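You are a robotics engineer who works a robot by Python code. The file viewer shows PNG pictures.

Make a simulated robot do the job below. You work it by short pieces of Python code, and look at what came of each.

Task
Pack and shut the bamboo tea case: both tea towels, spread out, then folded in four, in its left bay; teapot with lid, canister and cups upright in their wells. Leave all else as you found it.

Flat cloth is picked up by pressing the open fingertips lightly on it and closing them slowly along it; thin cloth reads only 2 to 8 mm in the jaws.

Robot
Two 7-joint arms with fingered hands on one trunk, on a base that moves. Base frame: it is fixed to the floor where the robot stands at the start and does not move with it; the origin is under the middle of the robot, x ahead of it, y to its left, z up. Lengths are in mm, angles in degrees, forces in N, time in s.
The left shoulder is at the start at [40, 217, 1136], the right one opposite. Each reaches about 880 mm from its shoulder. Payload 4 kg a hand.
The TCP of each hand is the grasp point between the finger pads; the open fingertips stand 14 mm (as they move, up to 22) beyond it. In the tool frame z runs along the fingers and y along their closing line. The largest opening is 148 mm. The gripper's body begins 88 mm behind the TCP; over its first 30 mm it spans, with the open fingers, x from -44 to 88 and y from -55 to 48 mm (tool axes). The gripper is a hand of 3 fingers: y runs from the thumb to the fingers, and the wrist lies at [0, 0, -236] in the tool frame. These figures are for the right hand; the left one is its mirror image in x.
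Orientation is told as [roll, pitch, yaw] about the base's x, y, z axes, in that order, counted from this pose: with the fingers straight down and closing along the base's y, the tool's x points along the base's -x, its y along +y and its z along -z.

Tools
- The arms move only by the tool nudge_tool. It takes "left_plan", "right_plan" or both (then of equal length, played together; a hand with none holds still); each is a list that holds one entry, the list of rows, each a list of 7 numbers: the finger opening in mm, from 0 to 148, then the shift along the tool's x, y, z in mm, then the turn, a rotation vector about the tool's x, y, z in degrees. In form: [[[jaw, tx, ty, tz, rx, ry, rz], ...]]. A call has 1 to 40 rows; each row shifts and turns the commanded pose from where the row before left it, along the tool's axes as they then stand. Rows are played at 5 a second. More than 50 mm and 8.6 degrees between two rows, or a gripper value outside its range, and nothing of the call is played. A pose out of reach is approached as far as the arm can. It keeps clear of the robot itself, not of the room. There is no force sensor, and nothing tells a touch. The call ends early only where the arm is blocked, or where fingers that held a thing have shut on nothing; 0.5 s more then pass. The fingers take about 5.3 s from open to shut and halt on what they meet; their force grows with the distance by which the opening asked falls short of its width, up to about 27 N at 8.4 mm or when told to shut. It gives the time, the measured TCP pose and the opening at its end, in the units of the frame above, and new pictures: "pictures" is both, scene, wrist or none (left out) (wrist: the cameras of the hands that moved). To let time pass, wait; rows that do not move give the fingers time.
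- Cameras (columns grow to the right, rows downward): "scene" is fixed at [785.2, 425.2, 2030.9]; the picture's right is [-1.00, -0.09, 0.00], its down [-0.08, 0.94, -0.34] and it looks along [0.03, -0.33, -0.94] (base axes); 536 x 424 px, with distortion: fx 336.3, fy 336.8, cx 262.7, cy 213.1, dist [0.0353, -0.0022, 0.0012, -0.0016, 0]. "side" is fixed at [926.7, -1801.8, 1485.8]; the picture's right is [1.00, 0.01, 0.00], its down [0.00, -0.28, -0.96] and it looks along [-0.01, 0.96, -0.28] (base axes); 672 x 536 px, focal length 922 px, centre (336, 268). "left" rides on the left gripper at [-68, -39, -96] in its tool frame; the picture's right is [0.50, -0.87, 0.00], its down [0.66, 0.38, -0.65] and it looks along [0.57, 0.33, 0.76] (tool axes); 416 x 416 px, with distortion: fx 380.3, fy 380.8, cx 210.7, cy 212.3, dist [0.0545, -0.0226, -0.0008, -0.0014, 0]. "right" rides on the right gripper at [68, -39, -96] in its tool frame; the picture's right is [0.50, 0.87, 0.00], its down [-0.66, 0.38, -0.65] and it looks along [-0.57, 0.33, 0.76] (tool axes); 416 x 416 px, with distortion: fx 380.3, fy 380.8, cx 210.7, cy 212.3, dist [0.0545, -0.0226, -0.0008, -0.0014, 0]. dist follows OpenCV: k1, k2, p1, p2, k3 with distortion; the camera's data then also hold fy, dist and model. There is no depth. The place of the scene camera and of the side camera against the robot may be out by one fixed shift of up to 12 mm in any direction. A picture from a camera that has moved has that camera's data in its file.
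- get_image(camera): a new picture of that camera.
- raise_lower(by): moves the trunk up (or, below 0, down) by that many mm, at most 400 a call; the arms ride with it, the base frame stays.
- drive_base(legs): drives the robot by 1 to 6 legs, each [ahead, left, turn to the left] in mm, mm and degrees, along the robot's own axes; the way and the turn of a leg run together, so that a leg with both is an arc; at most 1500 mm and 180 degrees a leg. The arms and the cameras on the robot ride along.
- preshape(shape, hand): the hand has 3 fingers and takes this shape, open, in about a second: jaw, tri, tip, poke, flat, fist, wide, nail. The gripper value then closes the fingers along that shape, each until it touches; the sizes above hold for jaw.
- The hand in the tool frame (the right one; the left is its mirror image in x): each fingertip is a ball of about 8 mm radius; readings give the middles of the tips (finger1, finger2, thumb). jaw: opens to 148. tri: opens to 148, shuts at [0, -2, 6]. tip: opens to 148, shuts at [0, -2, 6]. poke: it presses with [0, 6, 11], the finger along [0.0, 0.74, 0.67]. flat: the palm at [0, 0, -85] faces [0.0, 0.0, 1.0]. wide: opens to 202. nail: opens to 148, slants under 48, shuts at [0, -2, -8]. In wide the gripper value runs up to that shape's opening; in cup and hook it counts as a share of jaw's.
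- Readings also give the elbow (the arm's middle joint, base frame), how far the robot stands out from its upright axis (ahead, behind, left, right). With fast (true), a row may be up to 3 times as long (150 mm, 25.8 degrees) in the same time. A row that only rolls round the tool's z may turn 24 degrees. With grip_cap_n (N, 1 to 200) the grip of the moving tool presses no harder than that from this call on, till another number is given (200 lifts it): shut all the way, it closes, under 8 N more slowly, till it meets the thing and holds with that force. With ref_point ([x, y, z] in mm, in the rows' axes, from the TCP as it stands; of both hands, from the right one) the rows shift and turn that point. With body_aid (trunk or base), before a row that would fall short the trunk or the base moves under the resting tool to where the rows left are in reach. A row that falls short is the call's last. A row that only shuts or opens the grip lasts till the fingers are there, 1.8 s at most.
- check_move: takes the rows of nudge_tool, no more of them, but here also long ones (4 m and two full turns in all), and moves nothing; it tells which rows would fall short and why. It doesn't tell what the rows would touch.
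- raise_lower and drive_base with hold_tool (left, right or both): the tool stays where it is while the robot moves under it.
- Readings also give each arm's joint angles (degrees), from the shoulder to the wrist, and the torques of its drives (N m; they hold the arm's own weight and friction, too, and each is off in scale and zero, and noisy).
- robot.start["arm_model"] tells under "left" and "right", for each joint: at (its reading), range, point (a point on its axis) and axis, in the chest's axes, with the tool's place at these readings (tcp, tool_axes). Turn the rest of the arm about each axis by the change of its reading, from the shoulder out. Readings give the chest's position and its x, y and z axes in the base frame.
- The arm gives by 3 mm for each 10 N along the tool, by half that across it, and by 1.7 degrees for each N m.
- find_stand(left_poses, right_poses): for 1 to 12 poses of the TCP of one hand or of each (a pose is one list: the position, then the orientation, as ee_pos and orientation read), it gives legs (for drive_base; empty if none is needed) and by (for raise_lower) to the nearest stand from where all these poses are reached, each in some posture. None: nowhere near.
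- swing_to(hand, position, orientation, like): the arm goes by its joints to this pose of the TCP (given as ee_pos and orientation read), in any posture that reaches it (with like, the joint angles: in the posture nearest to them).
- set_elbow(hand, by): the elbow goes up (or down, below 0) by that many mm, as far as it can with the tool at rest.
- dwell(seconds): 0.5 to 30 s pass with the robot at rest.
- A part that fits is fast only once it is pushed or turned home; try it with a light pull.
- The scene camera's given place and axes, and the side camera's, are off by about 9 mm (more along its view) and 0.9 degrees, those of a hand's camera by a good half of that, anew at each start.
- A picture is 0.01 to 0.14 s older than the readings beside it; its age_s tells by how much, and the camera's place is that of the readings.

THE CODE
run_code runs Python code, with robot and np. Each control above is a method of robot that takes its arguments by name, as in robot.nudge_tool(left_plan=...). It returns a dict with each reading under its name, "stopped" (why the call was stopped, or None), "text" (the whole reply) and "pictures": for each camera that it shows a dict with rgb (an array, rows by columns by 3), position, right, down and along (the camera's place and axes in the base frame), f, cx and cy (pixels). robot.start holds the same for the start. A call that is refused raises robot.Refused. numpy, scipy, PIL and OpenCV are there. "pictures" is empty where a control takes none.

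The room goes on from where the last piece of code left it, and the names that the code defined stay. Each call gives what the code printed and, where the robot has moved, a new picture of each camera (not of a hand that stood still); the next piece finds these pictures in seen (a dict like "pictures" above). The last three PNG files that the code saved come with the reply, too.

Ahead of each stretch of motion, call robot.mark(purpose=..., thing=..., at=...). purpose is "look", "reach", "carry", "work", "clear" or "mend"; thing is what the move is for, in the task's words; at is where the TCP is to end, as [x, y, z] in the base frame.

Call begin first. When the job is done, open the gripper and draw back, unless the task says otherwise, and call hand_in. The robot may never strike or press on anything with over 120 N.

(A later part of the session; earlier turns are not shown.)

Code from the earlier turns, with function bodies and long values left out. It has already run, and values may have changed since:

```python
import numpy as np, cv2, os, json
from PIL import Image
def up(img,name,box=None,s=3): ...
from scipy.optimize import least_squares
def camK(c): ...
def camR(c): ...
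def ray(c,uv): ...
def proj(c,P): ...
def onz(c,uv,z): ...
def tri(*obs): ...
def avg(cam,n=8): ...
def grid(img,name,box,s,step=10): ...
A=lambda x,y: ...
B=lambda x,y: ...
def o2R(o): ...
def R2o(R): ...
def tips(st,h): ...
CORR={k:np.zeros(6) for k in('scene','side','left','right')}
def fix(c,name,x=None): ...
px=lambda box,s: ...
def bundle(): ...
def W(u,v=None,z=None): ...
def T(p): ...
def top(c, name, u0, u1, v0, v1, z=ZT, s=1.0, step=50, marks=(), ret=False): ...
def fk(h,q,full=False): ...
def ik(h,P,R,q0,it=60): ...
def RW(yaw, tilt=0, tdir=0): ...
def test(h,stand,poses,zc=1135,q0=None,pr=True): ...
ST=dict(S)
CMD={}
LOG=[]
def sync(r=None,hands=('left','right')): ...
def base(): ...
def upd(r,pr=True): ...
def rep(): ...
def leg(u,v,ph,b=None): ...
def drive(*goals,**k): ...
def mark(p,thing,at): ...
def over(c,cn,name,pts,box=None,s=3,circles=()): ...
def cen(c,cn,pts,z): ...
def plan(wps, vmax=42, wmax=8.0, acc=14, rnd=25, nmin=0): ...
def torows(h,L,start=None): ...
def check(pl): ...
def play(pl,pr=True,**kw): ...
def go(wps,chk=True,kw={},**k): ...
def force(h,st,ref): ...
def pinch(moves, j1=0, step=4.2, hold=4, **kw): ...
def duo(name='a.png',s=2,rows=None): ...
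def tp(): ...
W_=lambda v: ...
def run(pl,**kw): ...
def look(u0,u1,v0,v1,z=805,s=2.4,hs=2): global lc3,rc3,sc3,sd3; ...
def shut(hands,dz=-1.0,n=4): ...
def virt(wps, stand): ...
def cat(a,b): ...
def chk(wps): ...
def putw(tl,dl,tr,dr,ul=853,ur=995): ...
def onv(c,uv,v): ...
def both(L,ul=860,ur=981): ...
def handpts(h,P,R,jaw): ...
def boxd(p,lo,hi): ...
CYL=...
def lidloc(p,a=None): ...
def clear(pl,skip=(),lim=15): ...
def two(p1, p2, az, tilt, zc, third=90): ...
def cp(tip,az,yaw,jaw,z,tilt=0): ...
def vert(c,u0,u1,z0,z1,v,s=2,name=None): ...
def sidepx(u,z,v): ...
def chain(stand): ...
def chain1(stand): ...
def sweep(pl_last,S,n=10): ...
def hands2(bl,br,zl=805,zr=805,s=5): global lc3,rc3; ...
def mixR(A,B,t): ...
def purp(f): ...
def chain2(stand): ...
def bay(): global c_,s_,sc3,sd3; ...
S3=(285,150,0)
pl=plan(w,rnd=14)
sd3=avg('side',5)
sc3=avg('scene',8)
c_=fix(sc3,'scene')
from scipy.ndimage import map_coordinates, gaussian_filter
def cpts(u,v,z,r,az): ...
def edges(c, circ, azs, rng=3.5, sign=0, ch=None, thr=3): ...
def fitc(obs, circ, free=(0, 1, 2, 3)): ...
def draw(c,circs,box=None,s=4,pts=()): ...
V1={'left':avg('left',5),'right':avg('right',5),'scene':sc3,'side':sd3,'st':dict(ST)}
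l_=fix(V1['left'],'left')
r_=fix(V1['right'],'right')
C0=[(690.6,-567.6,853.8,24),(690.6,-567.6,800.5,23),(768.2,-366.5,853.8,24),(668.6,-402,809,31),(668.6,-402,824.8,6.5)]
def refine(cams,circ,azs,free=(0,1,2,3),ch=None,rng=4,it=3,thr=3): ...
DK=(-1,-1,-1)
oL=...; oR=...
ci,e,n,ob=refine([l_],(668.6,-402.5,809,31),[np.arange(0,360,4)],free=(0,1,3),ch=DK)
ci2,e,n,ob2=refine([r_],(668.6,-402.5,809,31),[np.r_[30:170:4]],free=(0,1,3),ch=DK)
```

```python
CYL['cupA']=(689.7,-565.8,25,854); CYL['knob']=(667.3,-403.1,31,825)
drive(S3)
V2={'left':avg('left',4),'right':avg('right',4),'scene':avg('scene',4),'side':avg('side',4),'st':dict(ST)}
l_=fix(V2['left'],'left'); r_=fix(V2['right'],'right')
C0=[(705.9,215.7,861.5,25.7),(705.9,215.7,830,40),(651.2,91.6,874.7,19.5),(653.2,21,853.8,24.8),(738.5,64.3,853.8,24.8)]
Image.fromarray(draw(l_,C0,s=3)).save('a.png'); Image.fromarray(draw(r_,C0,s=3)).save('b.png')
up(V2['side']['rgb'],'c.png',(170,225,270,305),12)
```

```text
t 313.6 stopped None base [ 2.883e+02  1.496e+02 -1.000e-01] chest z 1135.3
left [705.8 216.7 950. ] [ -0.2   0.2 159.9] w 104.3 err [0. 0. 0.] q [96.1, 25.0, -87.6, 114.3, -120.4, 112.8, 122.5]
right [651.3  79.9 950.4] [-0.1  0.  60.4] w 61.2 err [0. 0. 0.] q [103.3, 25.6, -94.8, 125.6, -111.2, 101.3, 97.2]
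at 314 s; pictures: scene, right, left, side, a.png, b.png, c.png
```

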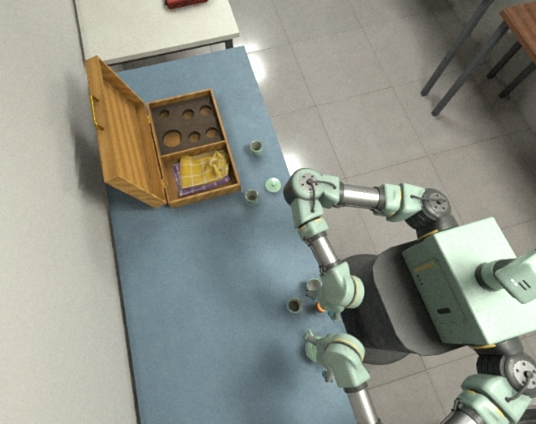

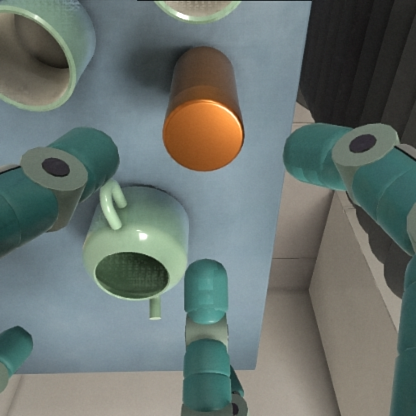

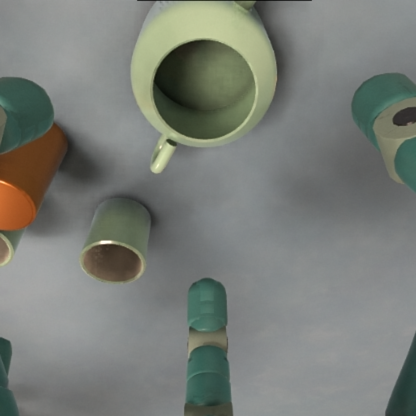

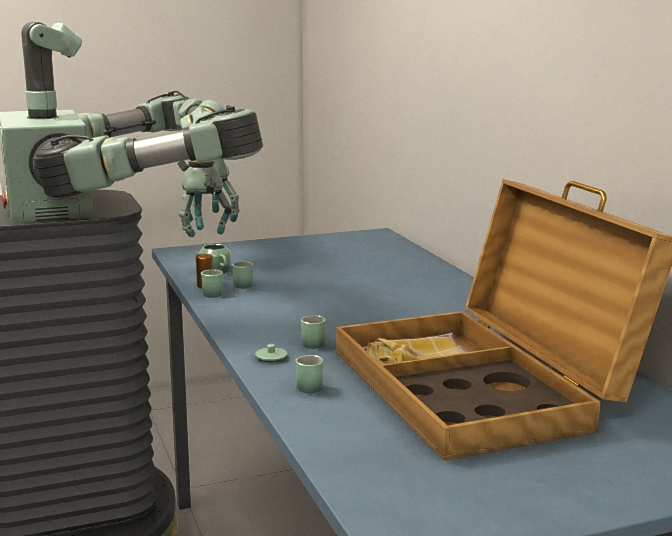

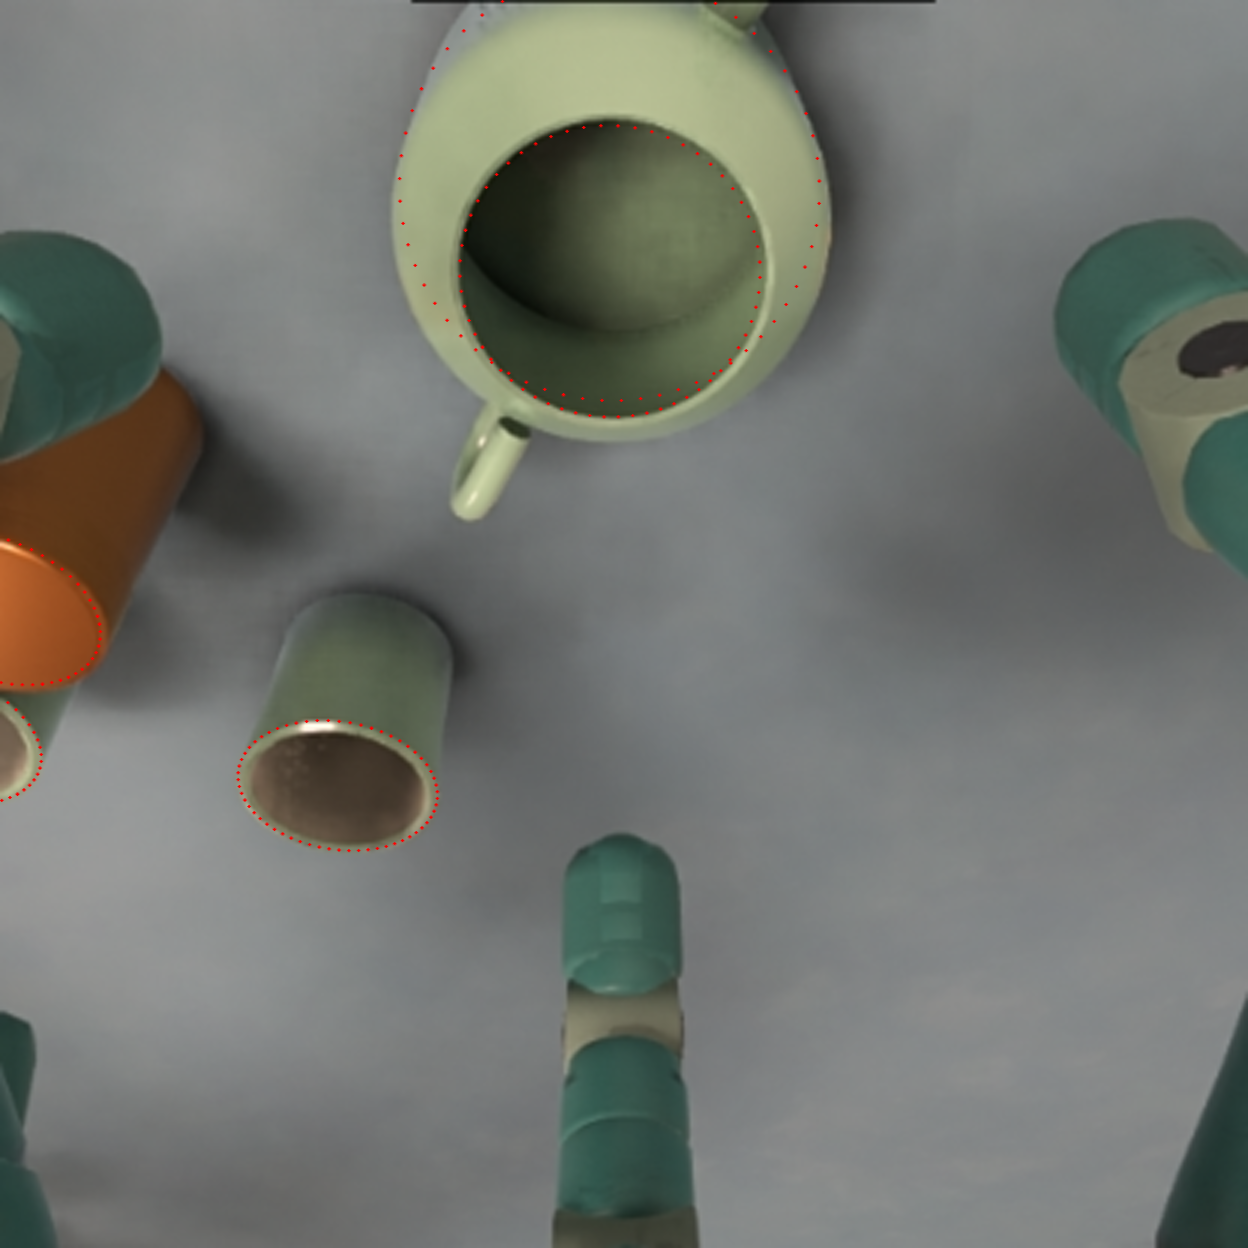

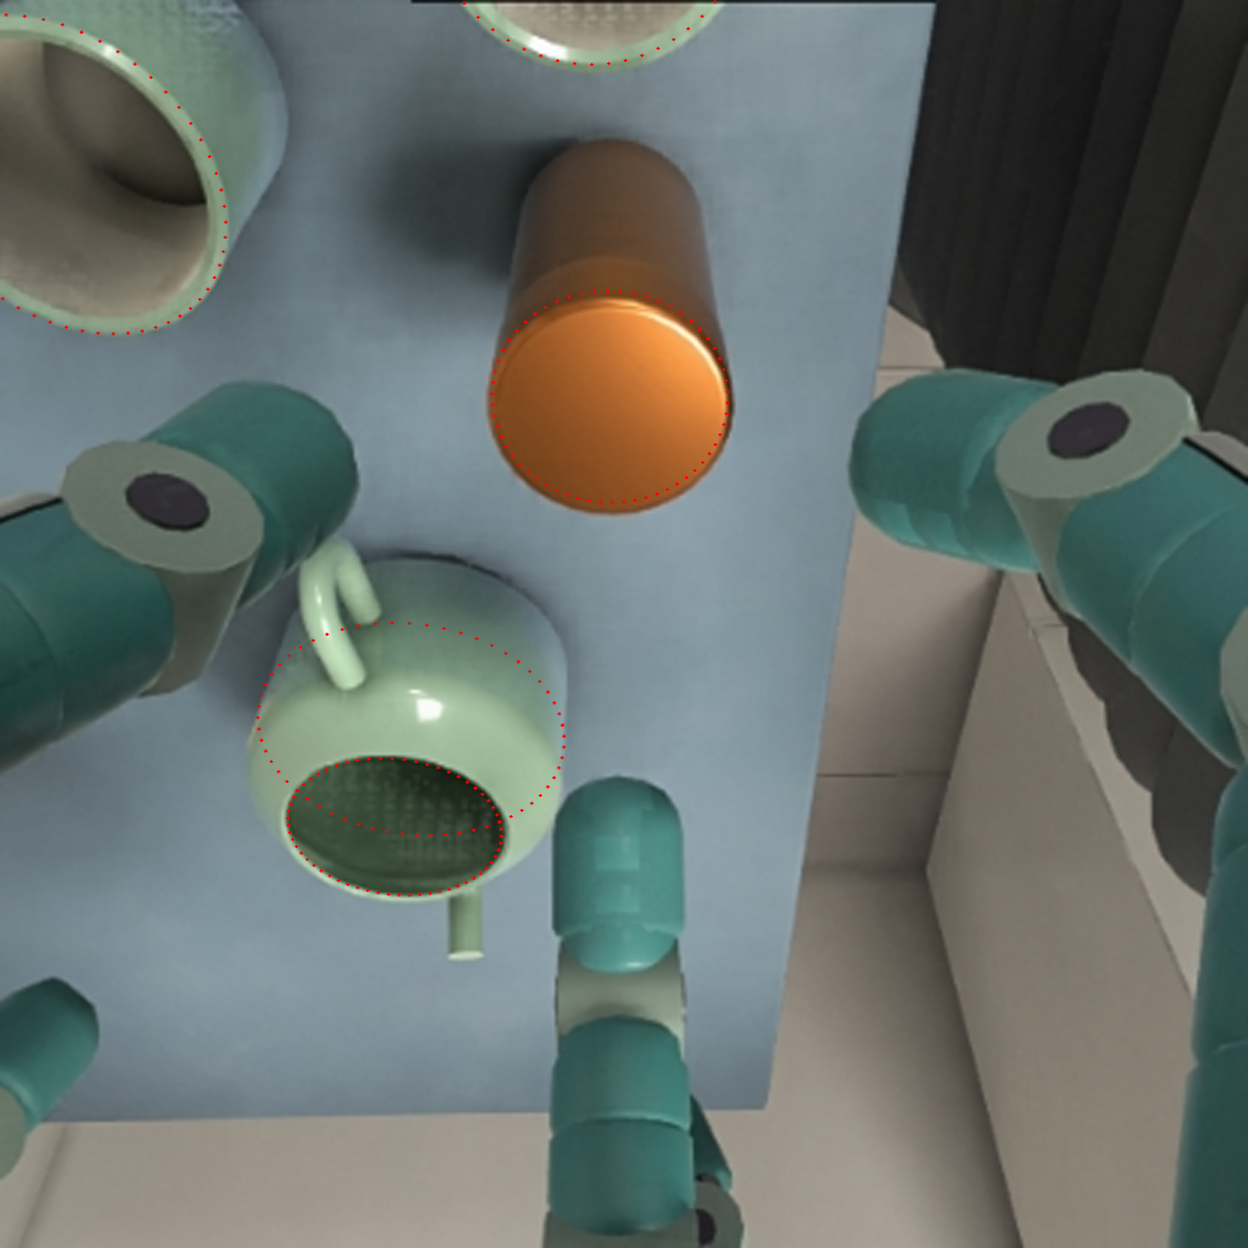

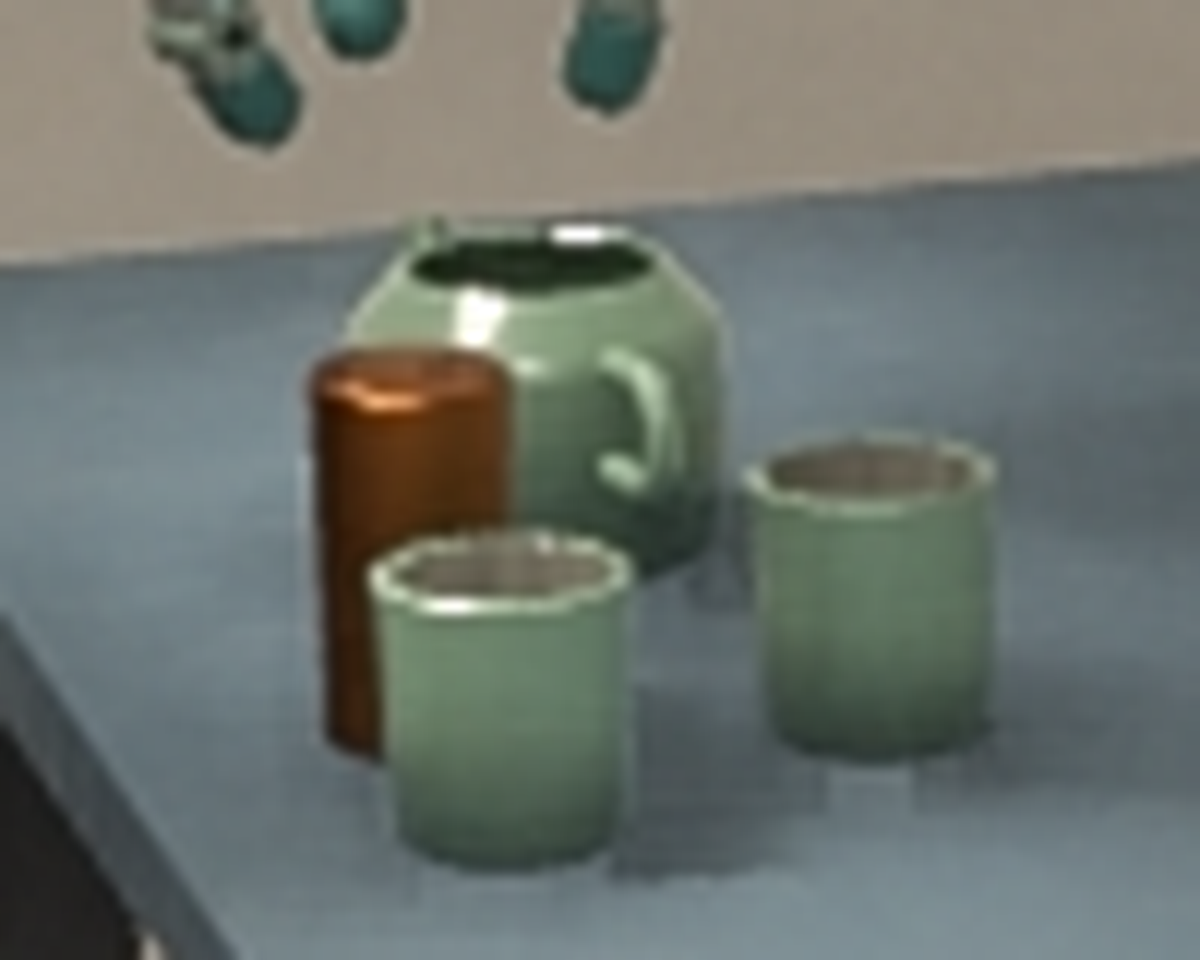

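```python
LT=(1,1,1)
ci,e,n,ob=refine([l_,r_],(705.9,216.2,861.5,26),[np.arange(0,360,4)]*2,ch=LT); print('pot opening',ci,e,n); POT=ci
ci,e,n,ob=refine([l_,r_],(738.5,64.3,853.8,24.8),[np.arange(0,360,4),np.r_[70:270:4]],ch=DK); print('cupD',ci,e,n); CUPD=ci
ci,e,n,ob=refine([l_,r_],(653.2,21.5,853.8,24.8),[np.r_[-70:30:4],np.r_[50:130:4]],free=(0,1),ch=DK); print('cupC',ci,e,n); CUPC=ci
ci,e,n,ob=refine([l_,r_],(651.2,92.5,873,20),[np.r_[-70:10:4],np.r_[0:180:4]],ch=(-1,0,1)); print('can top',ci,e,n); CAN=ci
ci,e,n,ob=refine([r_],(CAN[0],CAN[1],801,19.5),[np.r_[215:330:4]],free=(3,),ch=(-.3,.3,1)); print('can base',ci,e,n)
def tp2(pl_,pr_): P,e=tri((l_,(pl_[0]/3-.5+1/6,pl_[1]/3-.5+1/6)),(r_,(pr_[0]/3-.5+1/6,pr_[1]/3-.5+1/6))); return T(P).round(1),np.abs(e).max()
print('handle root',tp2((514,428),(350,680)))
s_=fix(V2['side'],'side')
P,e=tri((r_,(465/3-.33,955/3-.33)),(s_,(170+430/12-.5,225+222/12-.5))); print('spout tip',T(P).round(1),e)
P,e=tri((r_,(372/3-.33,615/3-.33)),(s_,(170+608/12-.5,225+468/12-.5))); print('handle low root',T(P).round(1),e)
prof=[(801,36),(805,38.5),(812,39.5),(825,40.3),(838,40.8),(843,40.5),(850,36)]
Cp=[(POT[0],POT[1],z,r) for z,r in prof]
Image.fromarray(np.hstack([draw(r_,Cp,(70,170,200,310),6),draw(s_,Cp,(190,235,242,291),15)])).save('a.png'); Image.fromarray(draw(l_,Cp,(110,0,300,180),5)).save('b.png')
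```

```text
pot opening [706.08 216.06 860.94  26.4 ] 0.19 180
cupD [737.92  64.15 854.45  24.8 ] 0.2 111
cupC [651.95  21.   853.8   24.8 ] 0.45 31
can top [651.27  92.23 876.59  19.99] 0.11 62
can base [651.27  92.23 801.    19.38] 0.09 19
handle root (array([712.7, 176.3, 849.9]), np.float64(0.2))
spout tip [696.7 278.  855. ] [array([-1.2, -0.3]), array([-0.4, -0. ])]
handle low root [711.5 176.9 825.7] [array([0.1, 0. ]), array([ 0., -0.])]
at 314 s; pictures: a.png, b.png
```

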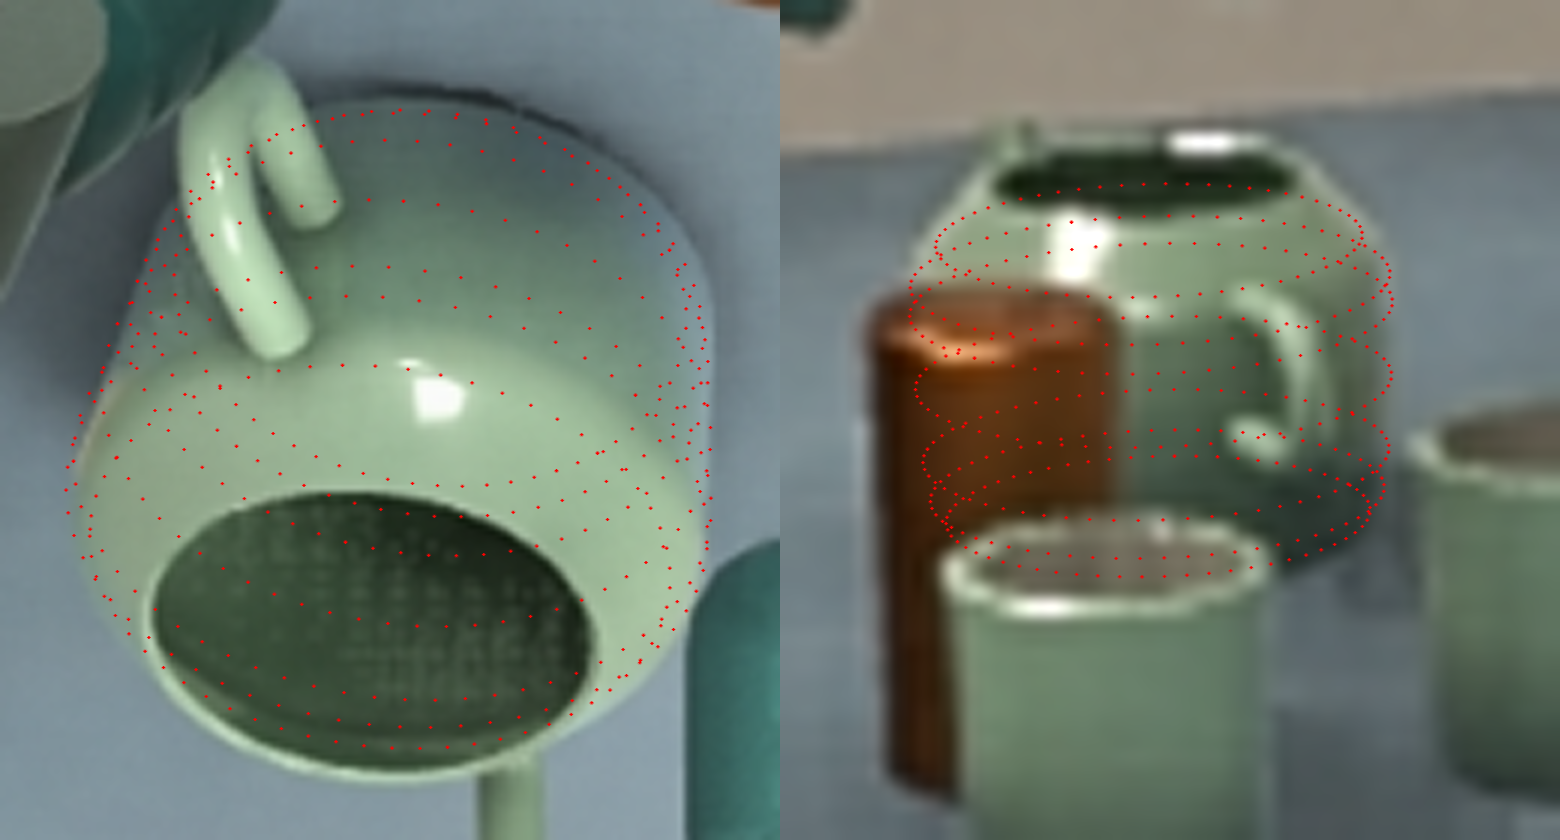

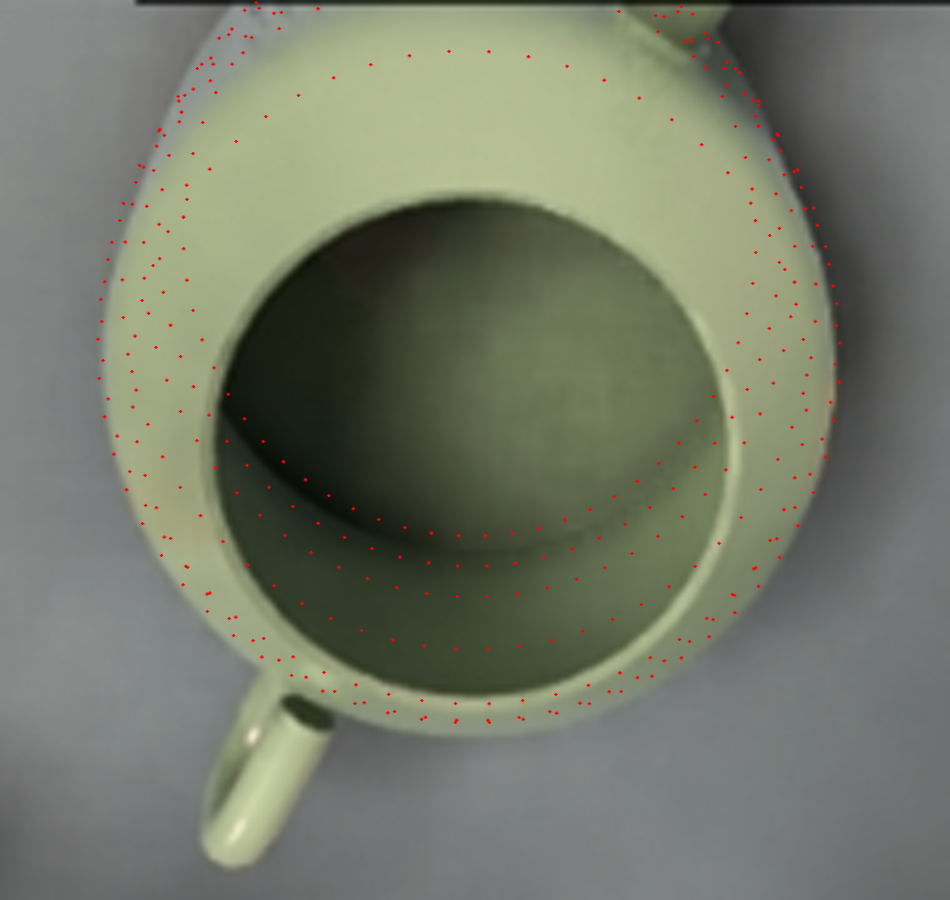

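```python
CYL['pot']=(706.1,216.1,40.3,861); CYL['can']=(651.3,92.2,20,877); CYL['cupC']=(652.2,21,25,854.5); CYL['cupD']=(737.9,64.2,25,854.5)
CYL['handle']=(715.5,160,12,853); CYL['spout']=(698,268,12,858)
w={'left':[((706.1,216.1,890),RW(159),98),((706.1,216.1,840.5),None,96)],'right':[((651.3,92.2,900),RW(60),56),((651.3,92.2,851.5),None,54)]}
pl=plan(w,vmax=26,acc=7,rnd=8); print(clear(pl,lim=20))
mark('reach','teapot and canister',(706.1,216.1,840.5))
run(pl)
l_=fix(avg('left',3),'left'); r_=fix(avg('right',3),'right')
Image.fromarray(np.hstack([draw(l_,[tuple(POT)],s=2),draw(r_,[tuple(CAN),(CAN[0],CAN[1],801,19.4)],s=2)])).save('a.png')
print(refine([l_],POT,[np.arange(0,360,4)],free=(0,1),ch=LT)[:3]); print(refine([r_],CAN,[np.arange(0,180,4)],free=(0,1),ch=(-1,0,1))[:3]); print(refine([r_],(CAN[0],CAN[1],801,19.4),[np.r_[205:335:4]],free=(0,1),ch=(-.3,.3,1))[:3])
print([np.round(T(tips(ST,h)).mean(0),2) for h in('left','right')])
```

```text
{('left', 'pot'): (7.7, 6), ('left', 'spout'): (8.2, 6), ('left', 'handle'): (8.7, 6), ('right', 'can'): (7.0, 6), ('right', 'cupD'): (17.0, 6)}
t 316.3 stopped None base [ 2.882e+02  1.497e+02 -1.000e-01] chest z 1135.3
left [706.2 216.8 840. ] [-1.00e-01 -1.00e-01  1.59e+02] w 96.9 err [ 0.1  0.7 -0.5] q [84.3, 24.7, -93.9, 113.7, -130.4, 104.5, 125.5]
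right [651.9  91.5 850.7] [ 0.   0.1 59.8] w 55.6 err [ 0.6 -0.7 -0.8] q [92.1, 23.0, -102.4, 124.7, -124.0, 95.3, 103.4]
(array([706.5 , 217.03, 860.94,  26.4 ]), 0.3, 74)
Traceback (most recent call last):
  File "code136", line 9, in <module>
    print(refine([l_],POT,[np.arange(0,360,4)],free=(0,1),ch=LT)[:3]); print(refine([r_],CAN,[np.arange(0,180,4)],free=(0,1),ch=(-1,0,1))[:3]); print(refine([r_],(CAN[0],CAN[1],801,19.4),[np.r_[205:335:4]],free=(0,1),ch=(-.3,.3,1))[:3])
                                                                             ~~~~~~^^^^^^^^^^^^^^^^^^^^^^^^^^^^^^^^^^^^^^^^^^^^^^^^^^^^^^
  File "code133", line 7, in refine
    circ,e,n=fitc(obs,circ,free)
             ~~~~^^^^^^^^^^^^^^^
  File "code132", line 26, in fitc
    s=least_squares(res,x0[list(free)],loss='soft_l1',f_scale=.25,diff_step=1e-5); y=x0.copy(); y[list(free)]=s.x
  File "code132", line 25, in res
    return np.concatenate(out)
           ~~~~~~~~~~~~~~^^^^^
ValueError: need at least one array to concatenate
at 316 s; pictures: scene, right, left, side, a.png
```

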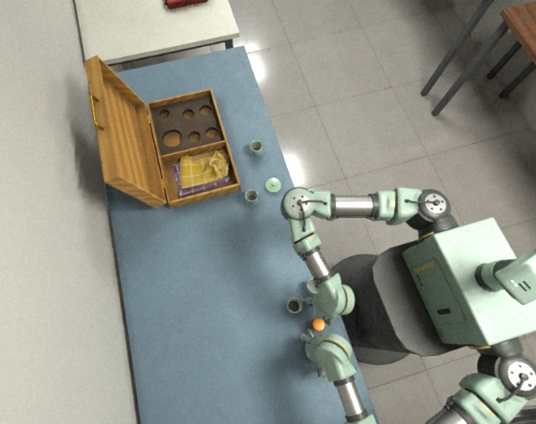

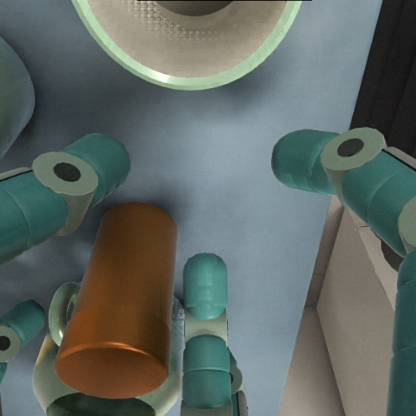

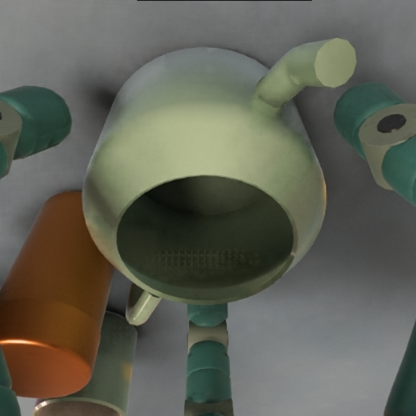

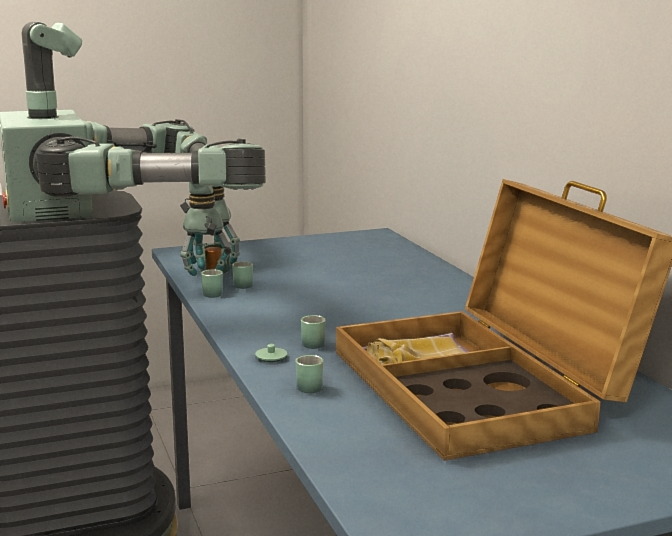

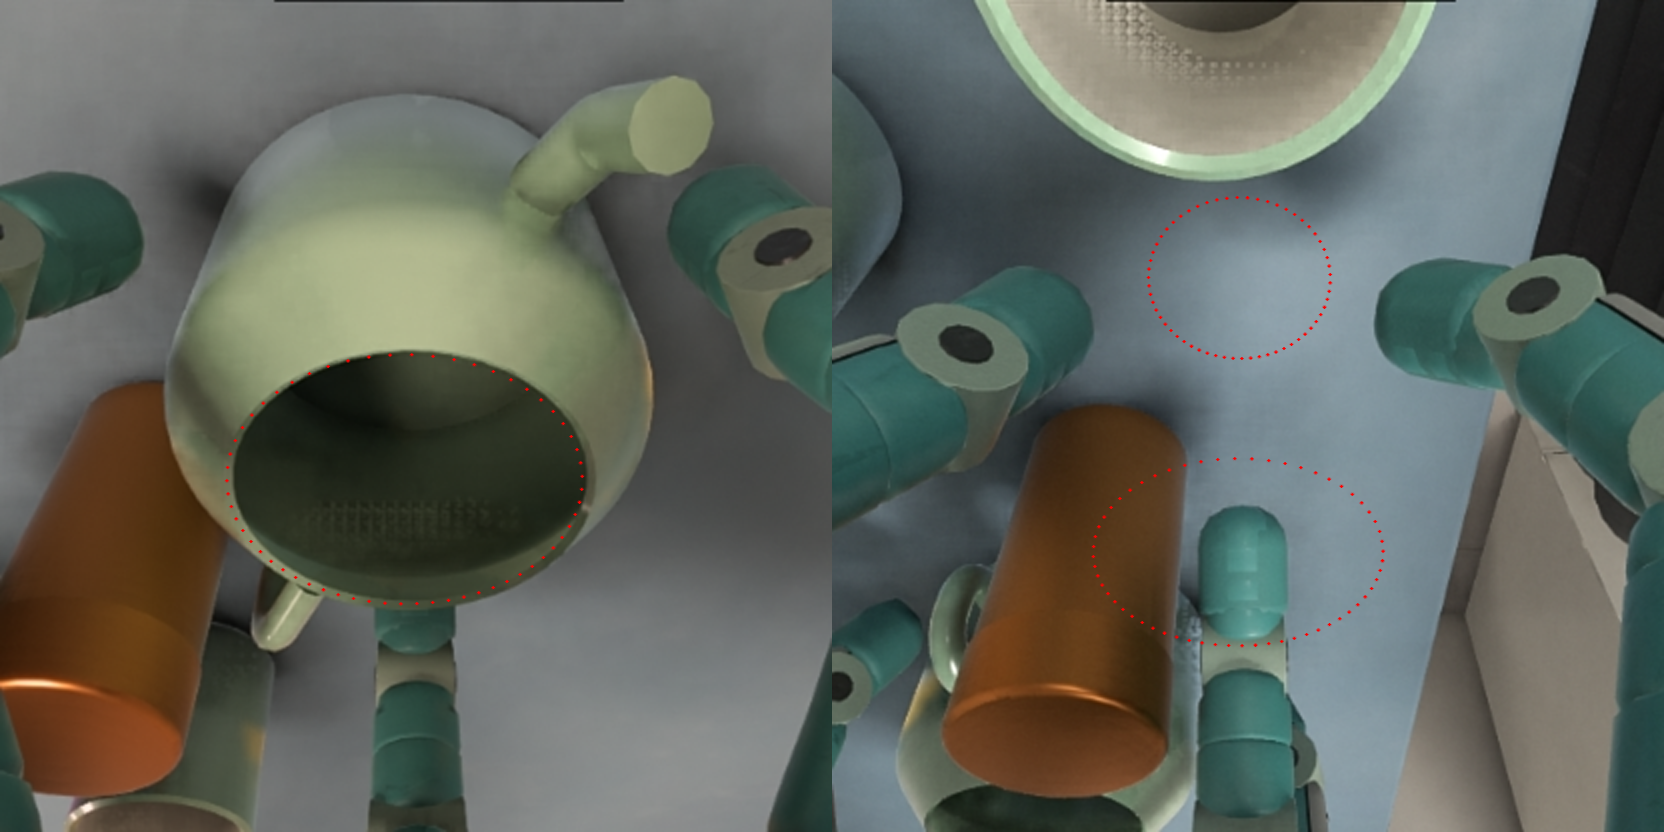

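```python
print(LOG[-1]['text'])
V3={'left':avg('left',4),'right':avg('right',4),'scene':avg('scene',4),'side':avg('side',4),'st':dict(ST)}
l_=fix(V3['left'],'left'); r_=fix(V3['right'],'right')
P,e=tri((l_,(76/2-.25,738/2-.25)),(r_,((1055-832)/2-.25,742/2-.25))); print(T(P),e)
top_=T(P)
ci,e,n,ob=refine([l_,r_],(top_[0],top_[1],top_[2]-1,20),[np.r_[-150:-20:4],np.r_[0:150:4]],ch=(-1,0,1)); print('can top',ci,e,n)
Image.fromarray(np.hstack([draw(l_,[tuple(ci),(ci[0],ci[1],801,19.4)],(0,170,200,416),4),draw(r_,[tuple(ci),(ci[0],ci[1],801,19.4)],(20,170,220,416),4)])).save('a.png')
up(V3['side']['rgb'],'c.png',(170,205,270,305),10); up(V3['scene']['rgb'],'b.png',(275,265,365,385),8)
```

```text
t: 316.3
left_ee_pos: [574.8, 464.1, 840.0]
left_orientation: [-0.1, -0.1, -179.2]
left_width: 96.9
left_shape: jaw
left_fingertips: [[-49.3, 27.1, 6.7], [47.9, 27.1, 6.2], [-0.2, -56.0, 5.7]]
left_joint angles: [84.3, 24.7, -93.9, 113.7, -130.4, 104.5, 125.5]
left_joint torques: [15.8, -0.67, 5.31, 0.07, 0.02, 0.13, -0.01]
left_elbow: [437.0, 707.0, 1100.0]
right_ee_pos: [571.0, 327.5, 850.7]
right_orientation: [0.0, 0.1, 81.7]
right_width: 55.6
right_shape: jaw
right_fingertips: [[29.3, 17.0, 6.2], [-30.4, 17.3, 4.7], [0.4, -34.9, 5.7]]
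right_joint angles: [92.1, 23.0, -102.4, 124.7, -124.0, 95.3, 103.4]
right_joint torques: [15.11, -2.78, 4.7, 1.28, 0.06, 0.0, 0.09]
right_elbow: [693.0, 83.0, 1142.0]
left joints allow a turn about the tool's z of: [310.0, -70.0]
right joints allow a turn about the tool's z of: [100.0, -290.0]
trunk travel left (down, up): [-307.0, 199.0]
robot x, y, heading: [211.8, 246.2, 21.8]
stands out: [480.0, 280.0, 400.0, 400.0]
chest position: [214.4, 248.9, 1135.3]
chest axes: [[0.9283, 0.3717, -0.0046], [-0.3718, 0.9283, 0.0], [0.0043, 0.0017, 1.0]]
[687.91545045 146.46949085 874.37371354] [array([-2.5, -2.5]), array([-3.2,  1.6])]
can top [ 971.46 1194.18  349.31  168.37] 0.09 38
at 316 s; pictures: a.png, c.png, b.png
```

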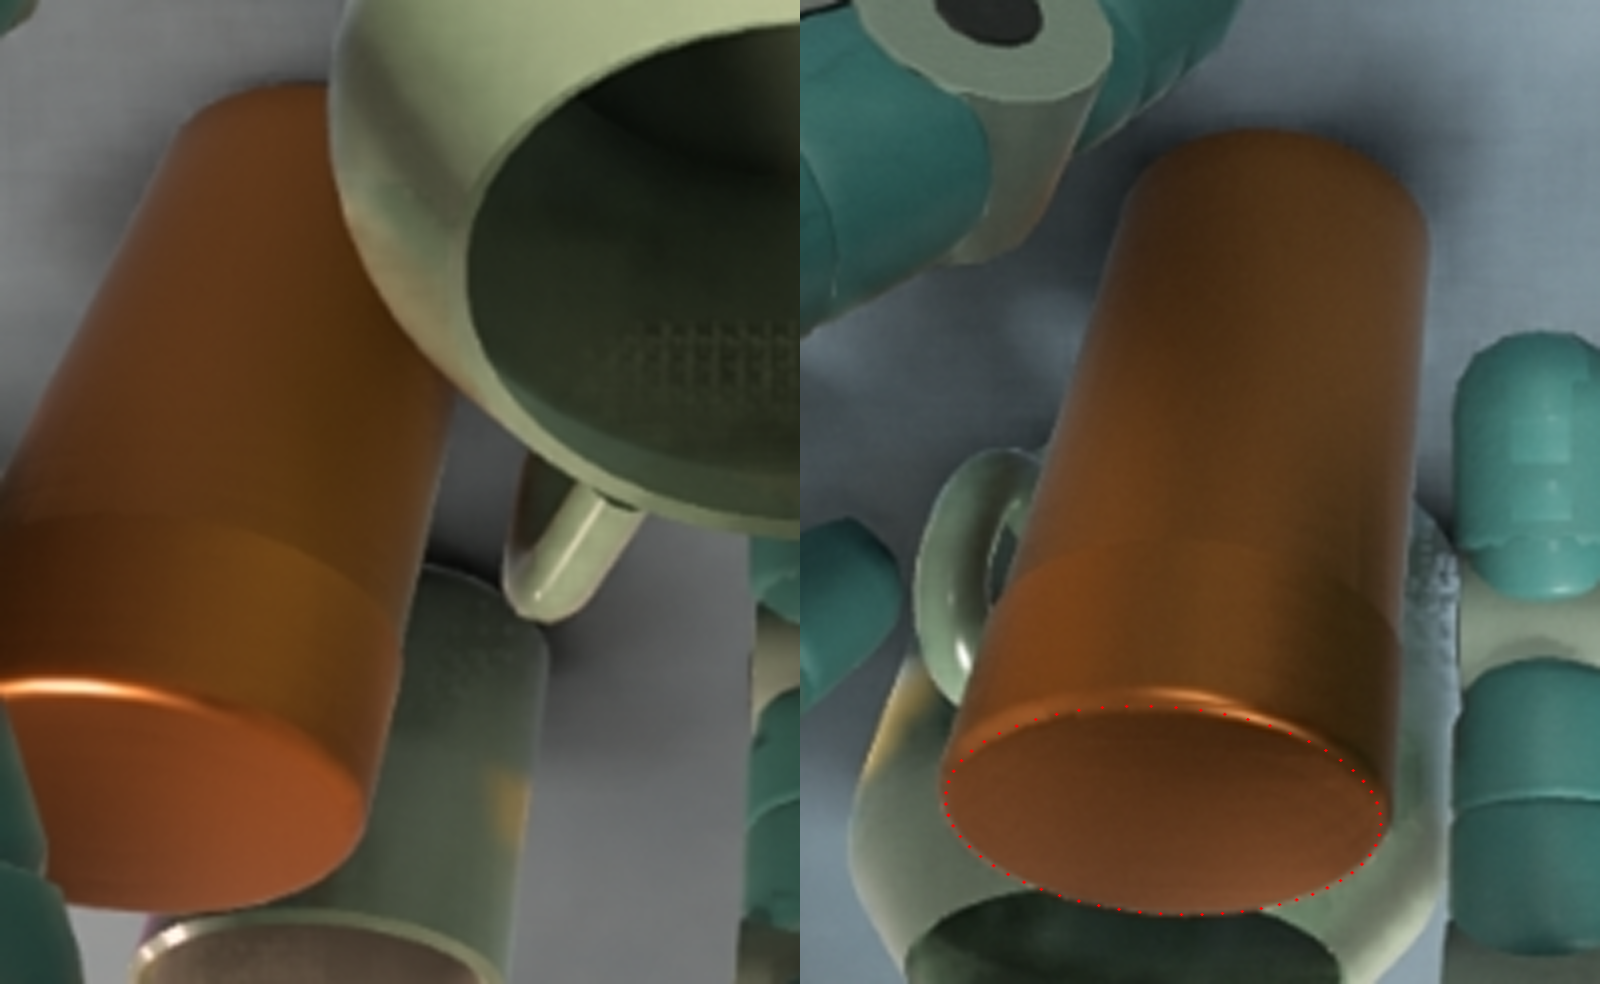

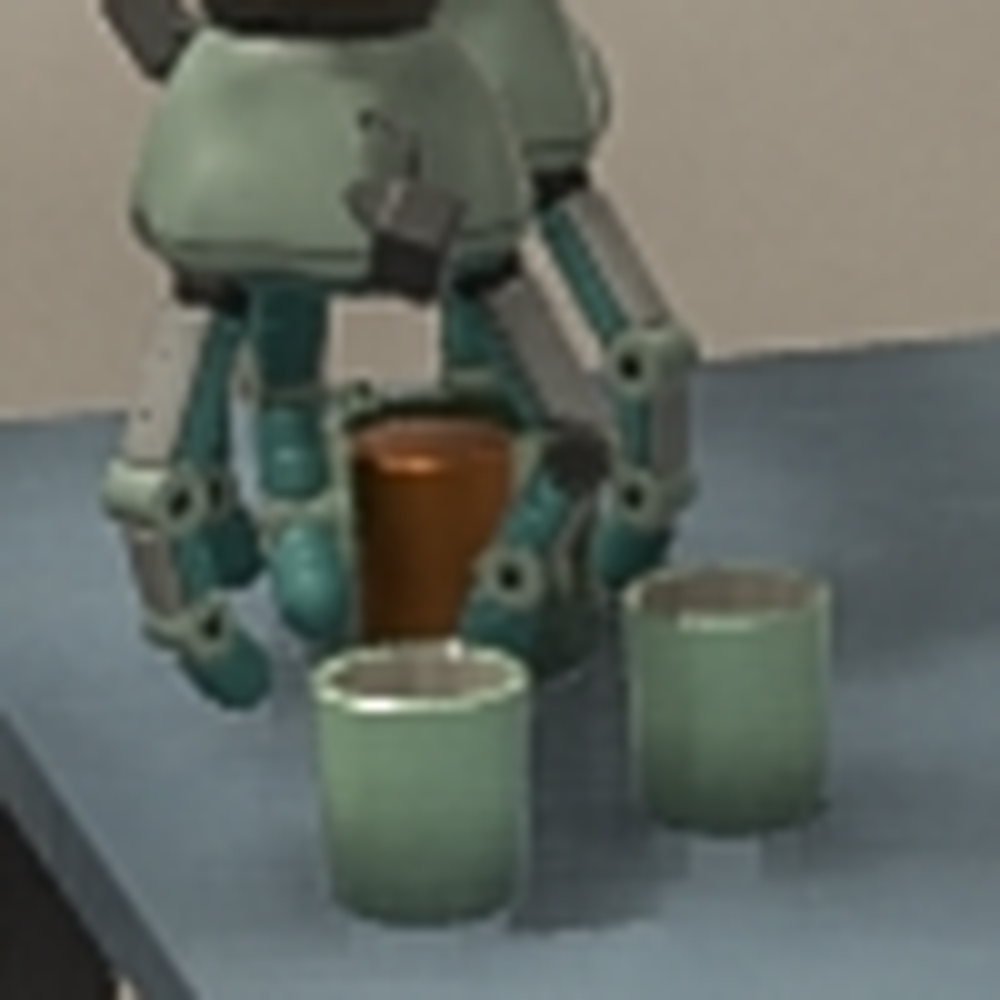

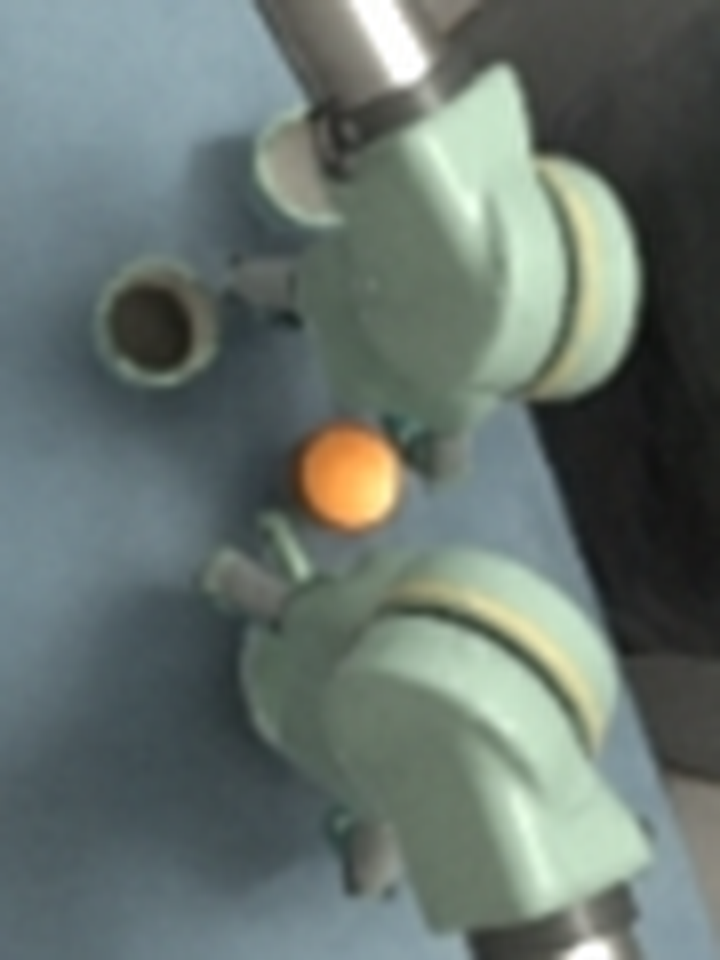

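```python
ci,e,n,ob=refine([r_],(683,148,876.6,20),[np.r_[0:150:4]],free=(0,1),ch=(-1,0,1),rng=12); print(ci,e,n)
ci2=refine([r_],(ci[0],ci[1],801,19.4),[np.r_[195:300:4]],free=(0,1),ch=(-.3,.3,1),rng=6)[:3]; print(ci2)
CYL['can']=(ci[0],ci[1],20,877)
mark('mend','canister, reach again; grip teapot',(ci[0],ci[1],905))
pr=plan({'right':[((651.3,92.2,905),None,58)]},vmax=16,acc=6,rnd=0,nmin=8)['right']
P,R,_=CMD['left']; pl={'right':pr,'left':[(P,R,max(60,96-5.5*(i+1))) for i in range(len(pr))]}
print(clear(pl,skip=('pot','handle','spout'),lim=20))
run(pl,grip_cap_n=14); print(ST['left_fingertips'])
l_=fix(avg('left',3),'left'); print(refine([l_],POT,[np.arange(0,360,4)],free=(0,1,2),ch=LT)[:3]); duo('a.png',2)
```

```text
[685.37 142.65 876.6   20.  ] 0.34 38
(array([685.71, 143.74, 801.  ,  19.4 ]), 0.1, 27)
{('right', 'cupD'): (18.2, 0), ('right', 'can'): (4.9, 0)}
t 318.4 stopped None base [ 2.883e+02  1.498e+02 -1.000e-01] chest z 1135.3
left [706.3 216.9 839.7] [-1.00e-01 -1.00e-01  1.59e+02] w 72.8 err [ 0.2  0.8 -0.8] q [84.3, 24.7, -93.9, 113.7, -130.4, 104.5, 125.5]
right [651.9  92.5 904.3] [ 0.   0.1 59.8] w 59.5 err [ 0.6  0.3 -0.7] q [97.7, 23.4, -97.7, 125.3, -117.4, 99.0, 101.0]
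[[-38.1, 22.0, 6.8], [39.4, 22.2, 6.4], [0.2, -44.1, 6.1]]
(array([706.05, 217.13, 860.31,  26.4 ]), 0.15, 80)
at 318 s; pictures: scene, right, left, side, a.png
```

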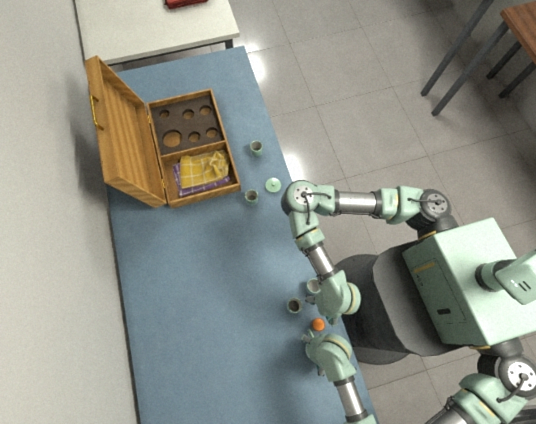

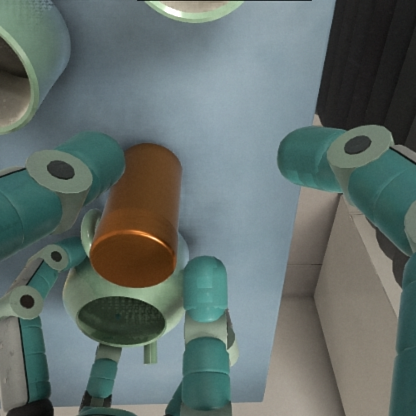

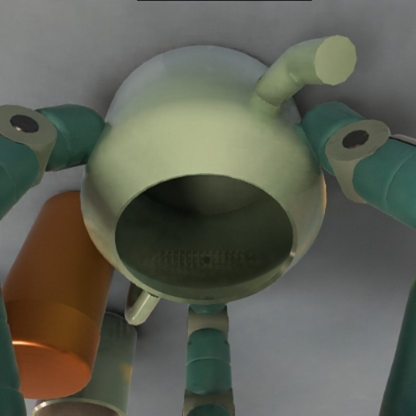

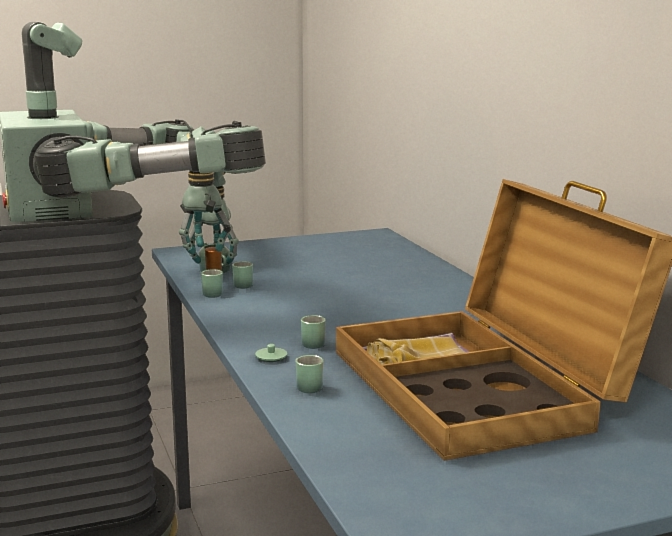

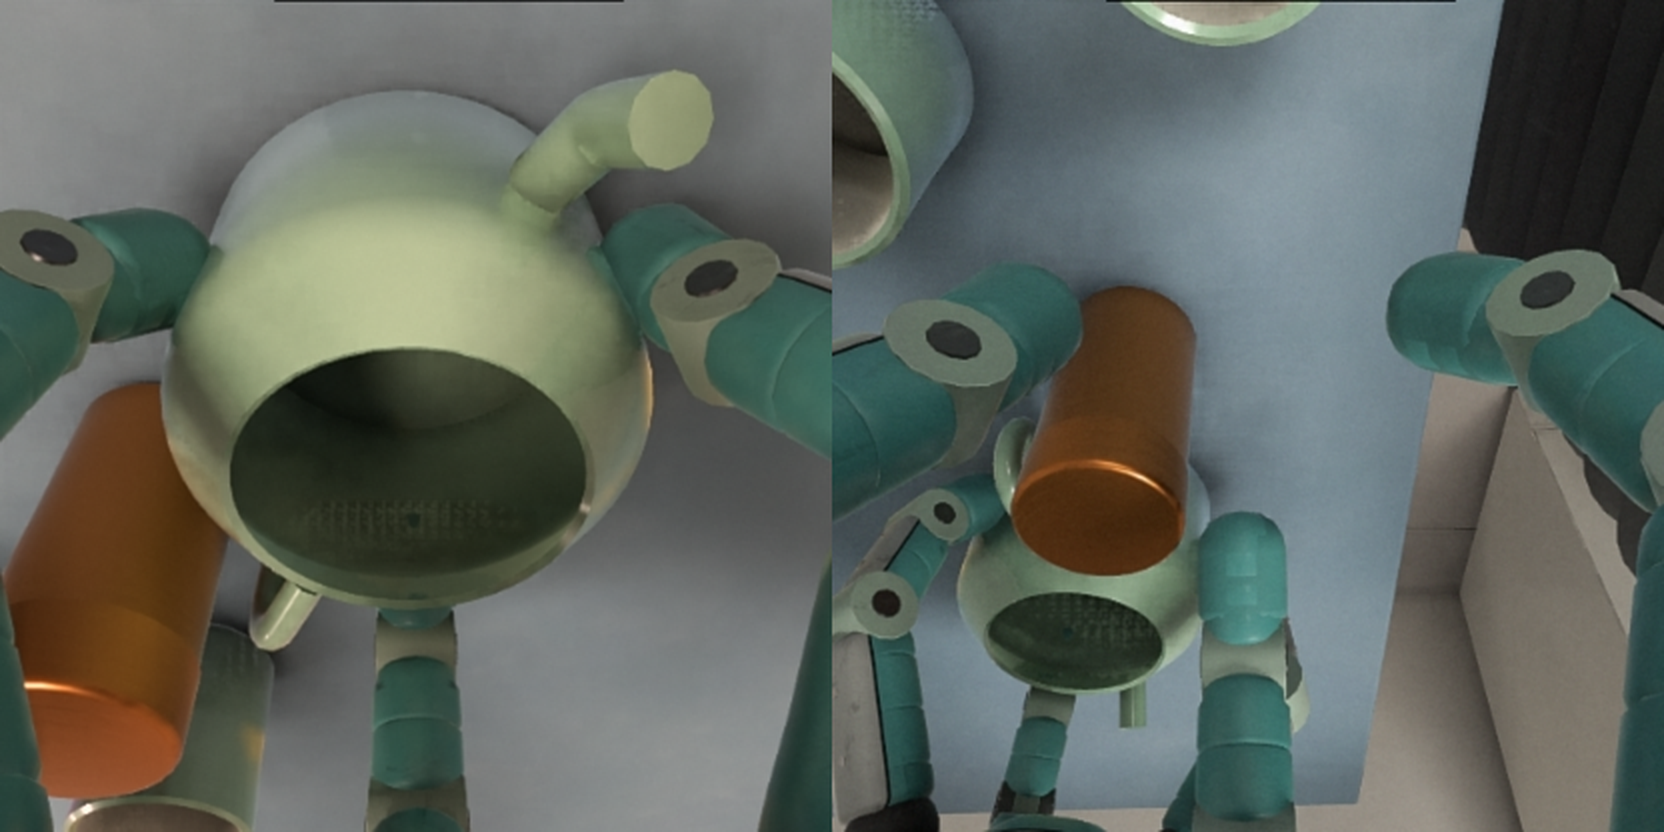

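```python
CYL['can']=(685.5,143.3,20,877)
CMD['left'][2]=60
w={'left':[((706.1,219,885),),((735,275,925),RW(156)),((770,300,935),RW(153))],'right':[((651.3,92.2,906),),((676,128,906),),((685.2,143,903),None,60)]}
pl=plan(w,vmax=26,acc=7,rnd=8); print(clear(pl,skip=('pot','handle','spout'),lim=20))
mark('reach','canister',(685.5,143.3,851.5))
run(pl,grip_cap_n=10); print(ST['left_fingertips'])
r_=fix(avg('right',3),'right'); l_=fix(avg('left',3),'left')
ci,e,n,ob=refine([r_],(685.5,143.3,876.6,20),[np.r_[0:180:4]],free=(0,1),ch=(-1,0,1),rng=8); print(ci,e,n)
ci2=refine([r_],(ci[0],ci[1],801,19.4),[np.r_[215:330:4]],free=(0,1),ch=(-.3,.3,1),rng=6)[:3]; print(ci2)
Image.fromarray(np.hstack([draw(l_,[],s=2),draw(r_,[tuple(ci),tuple(ci2[0])],s=2)])).save('a.png')
```

```text
{('right', 'can'): (15.0, 5)}
t 321.0 stopped None base [ 2.882e+02  1.497e+02 -1.000e-01] chest z 1135.3
left [770.3 301.8 934.7] [-1.00e-01  1.00e-01  1.53e+02] w 73.1 err [ 0.3  1.8 -0.3] q [97.0, 34.9, -93.0, 105.1, -119.5, 108.7, 98.3]
right [685.5 143.3 901.8] [ 0.   0.2 59.9] w 61.2 err [ 0.3  0.3 -1.2] q [97.1, 15.4, -97.7, 113.2, -116.4, 98.7, 96.9]
[[-39.4, 21.8, 5.9], [39.4, 22.2, 6.4], [0.2, -44.1, 6.1]]
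[686.15 143.97 876.6   20.  ] 0.08 45
(array([686.19, 144.22, 801.  ,  19.4 ]), 0.1, 29)
at 321 s; pictures: scene, right, left, side, a.png
```

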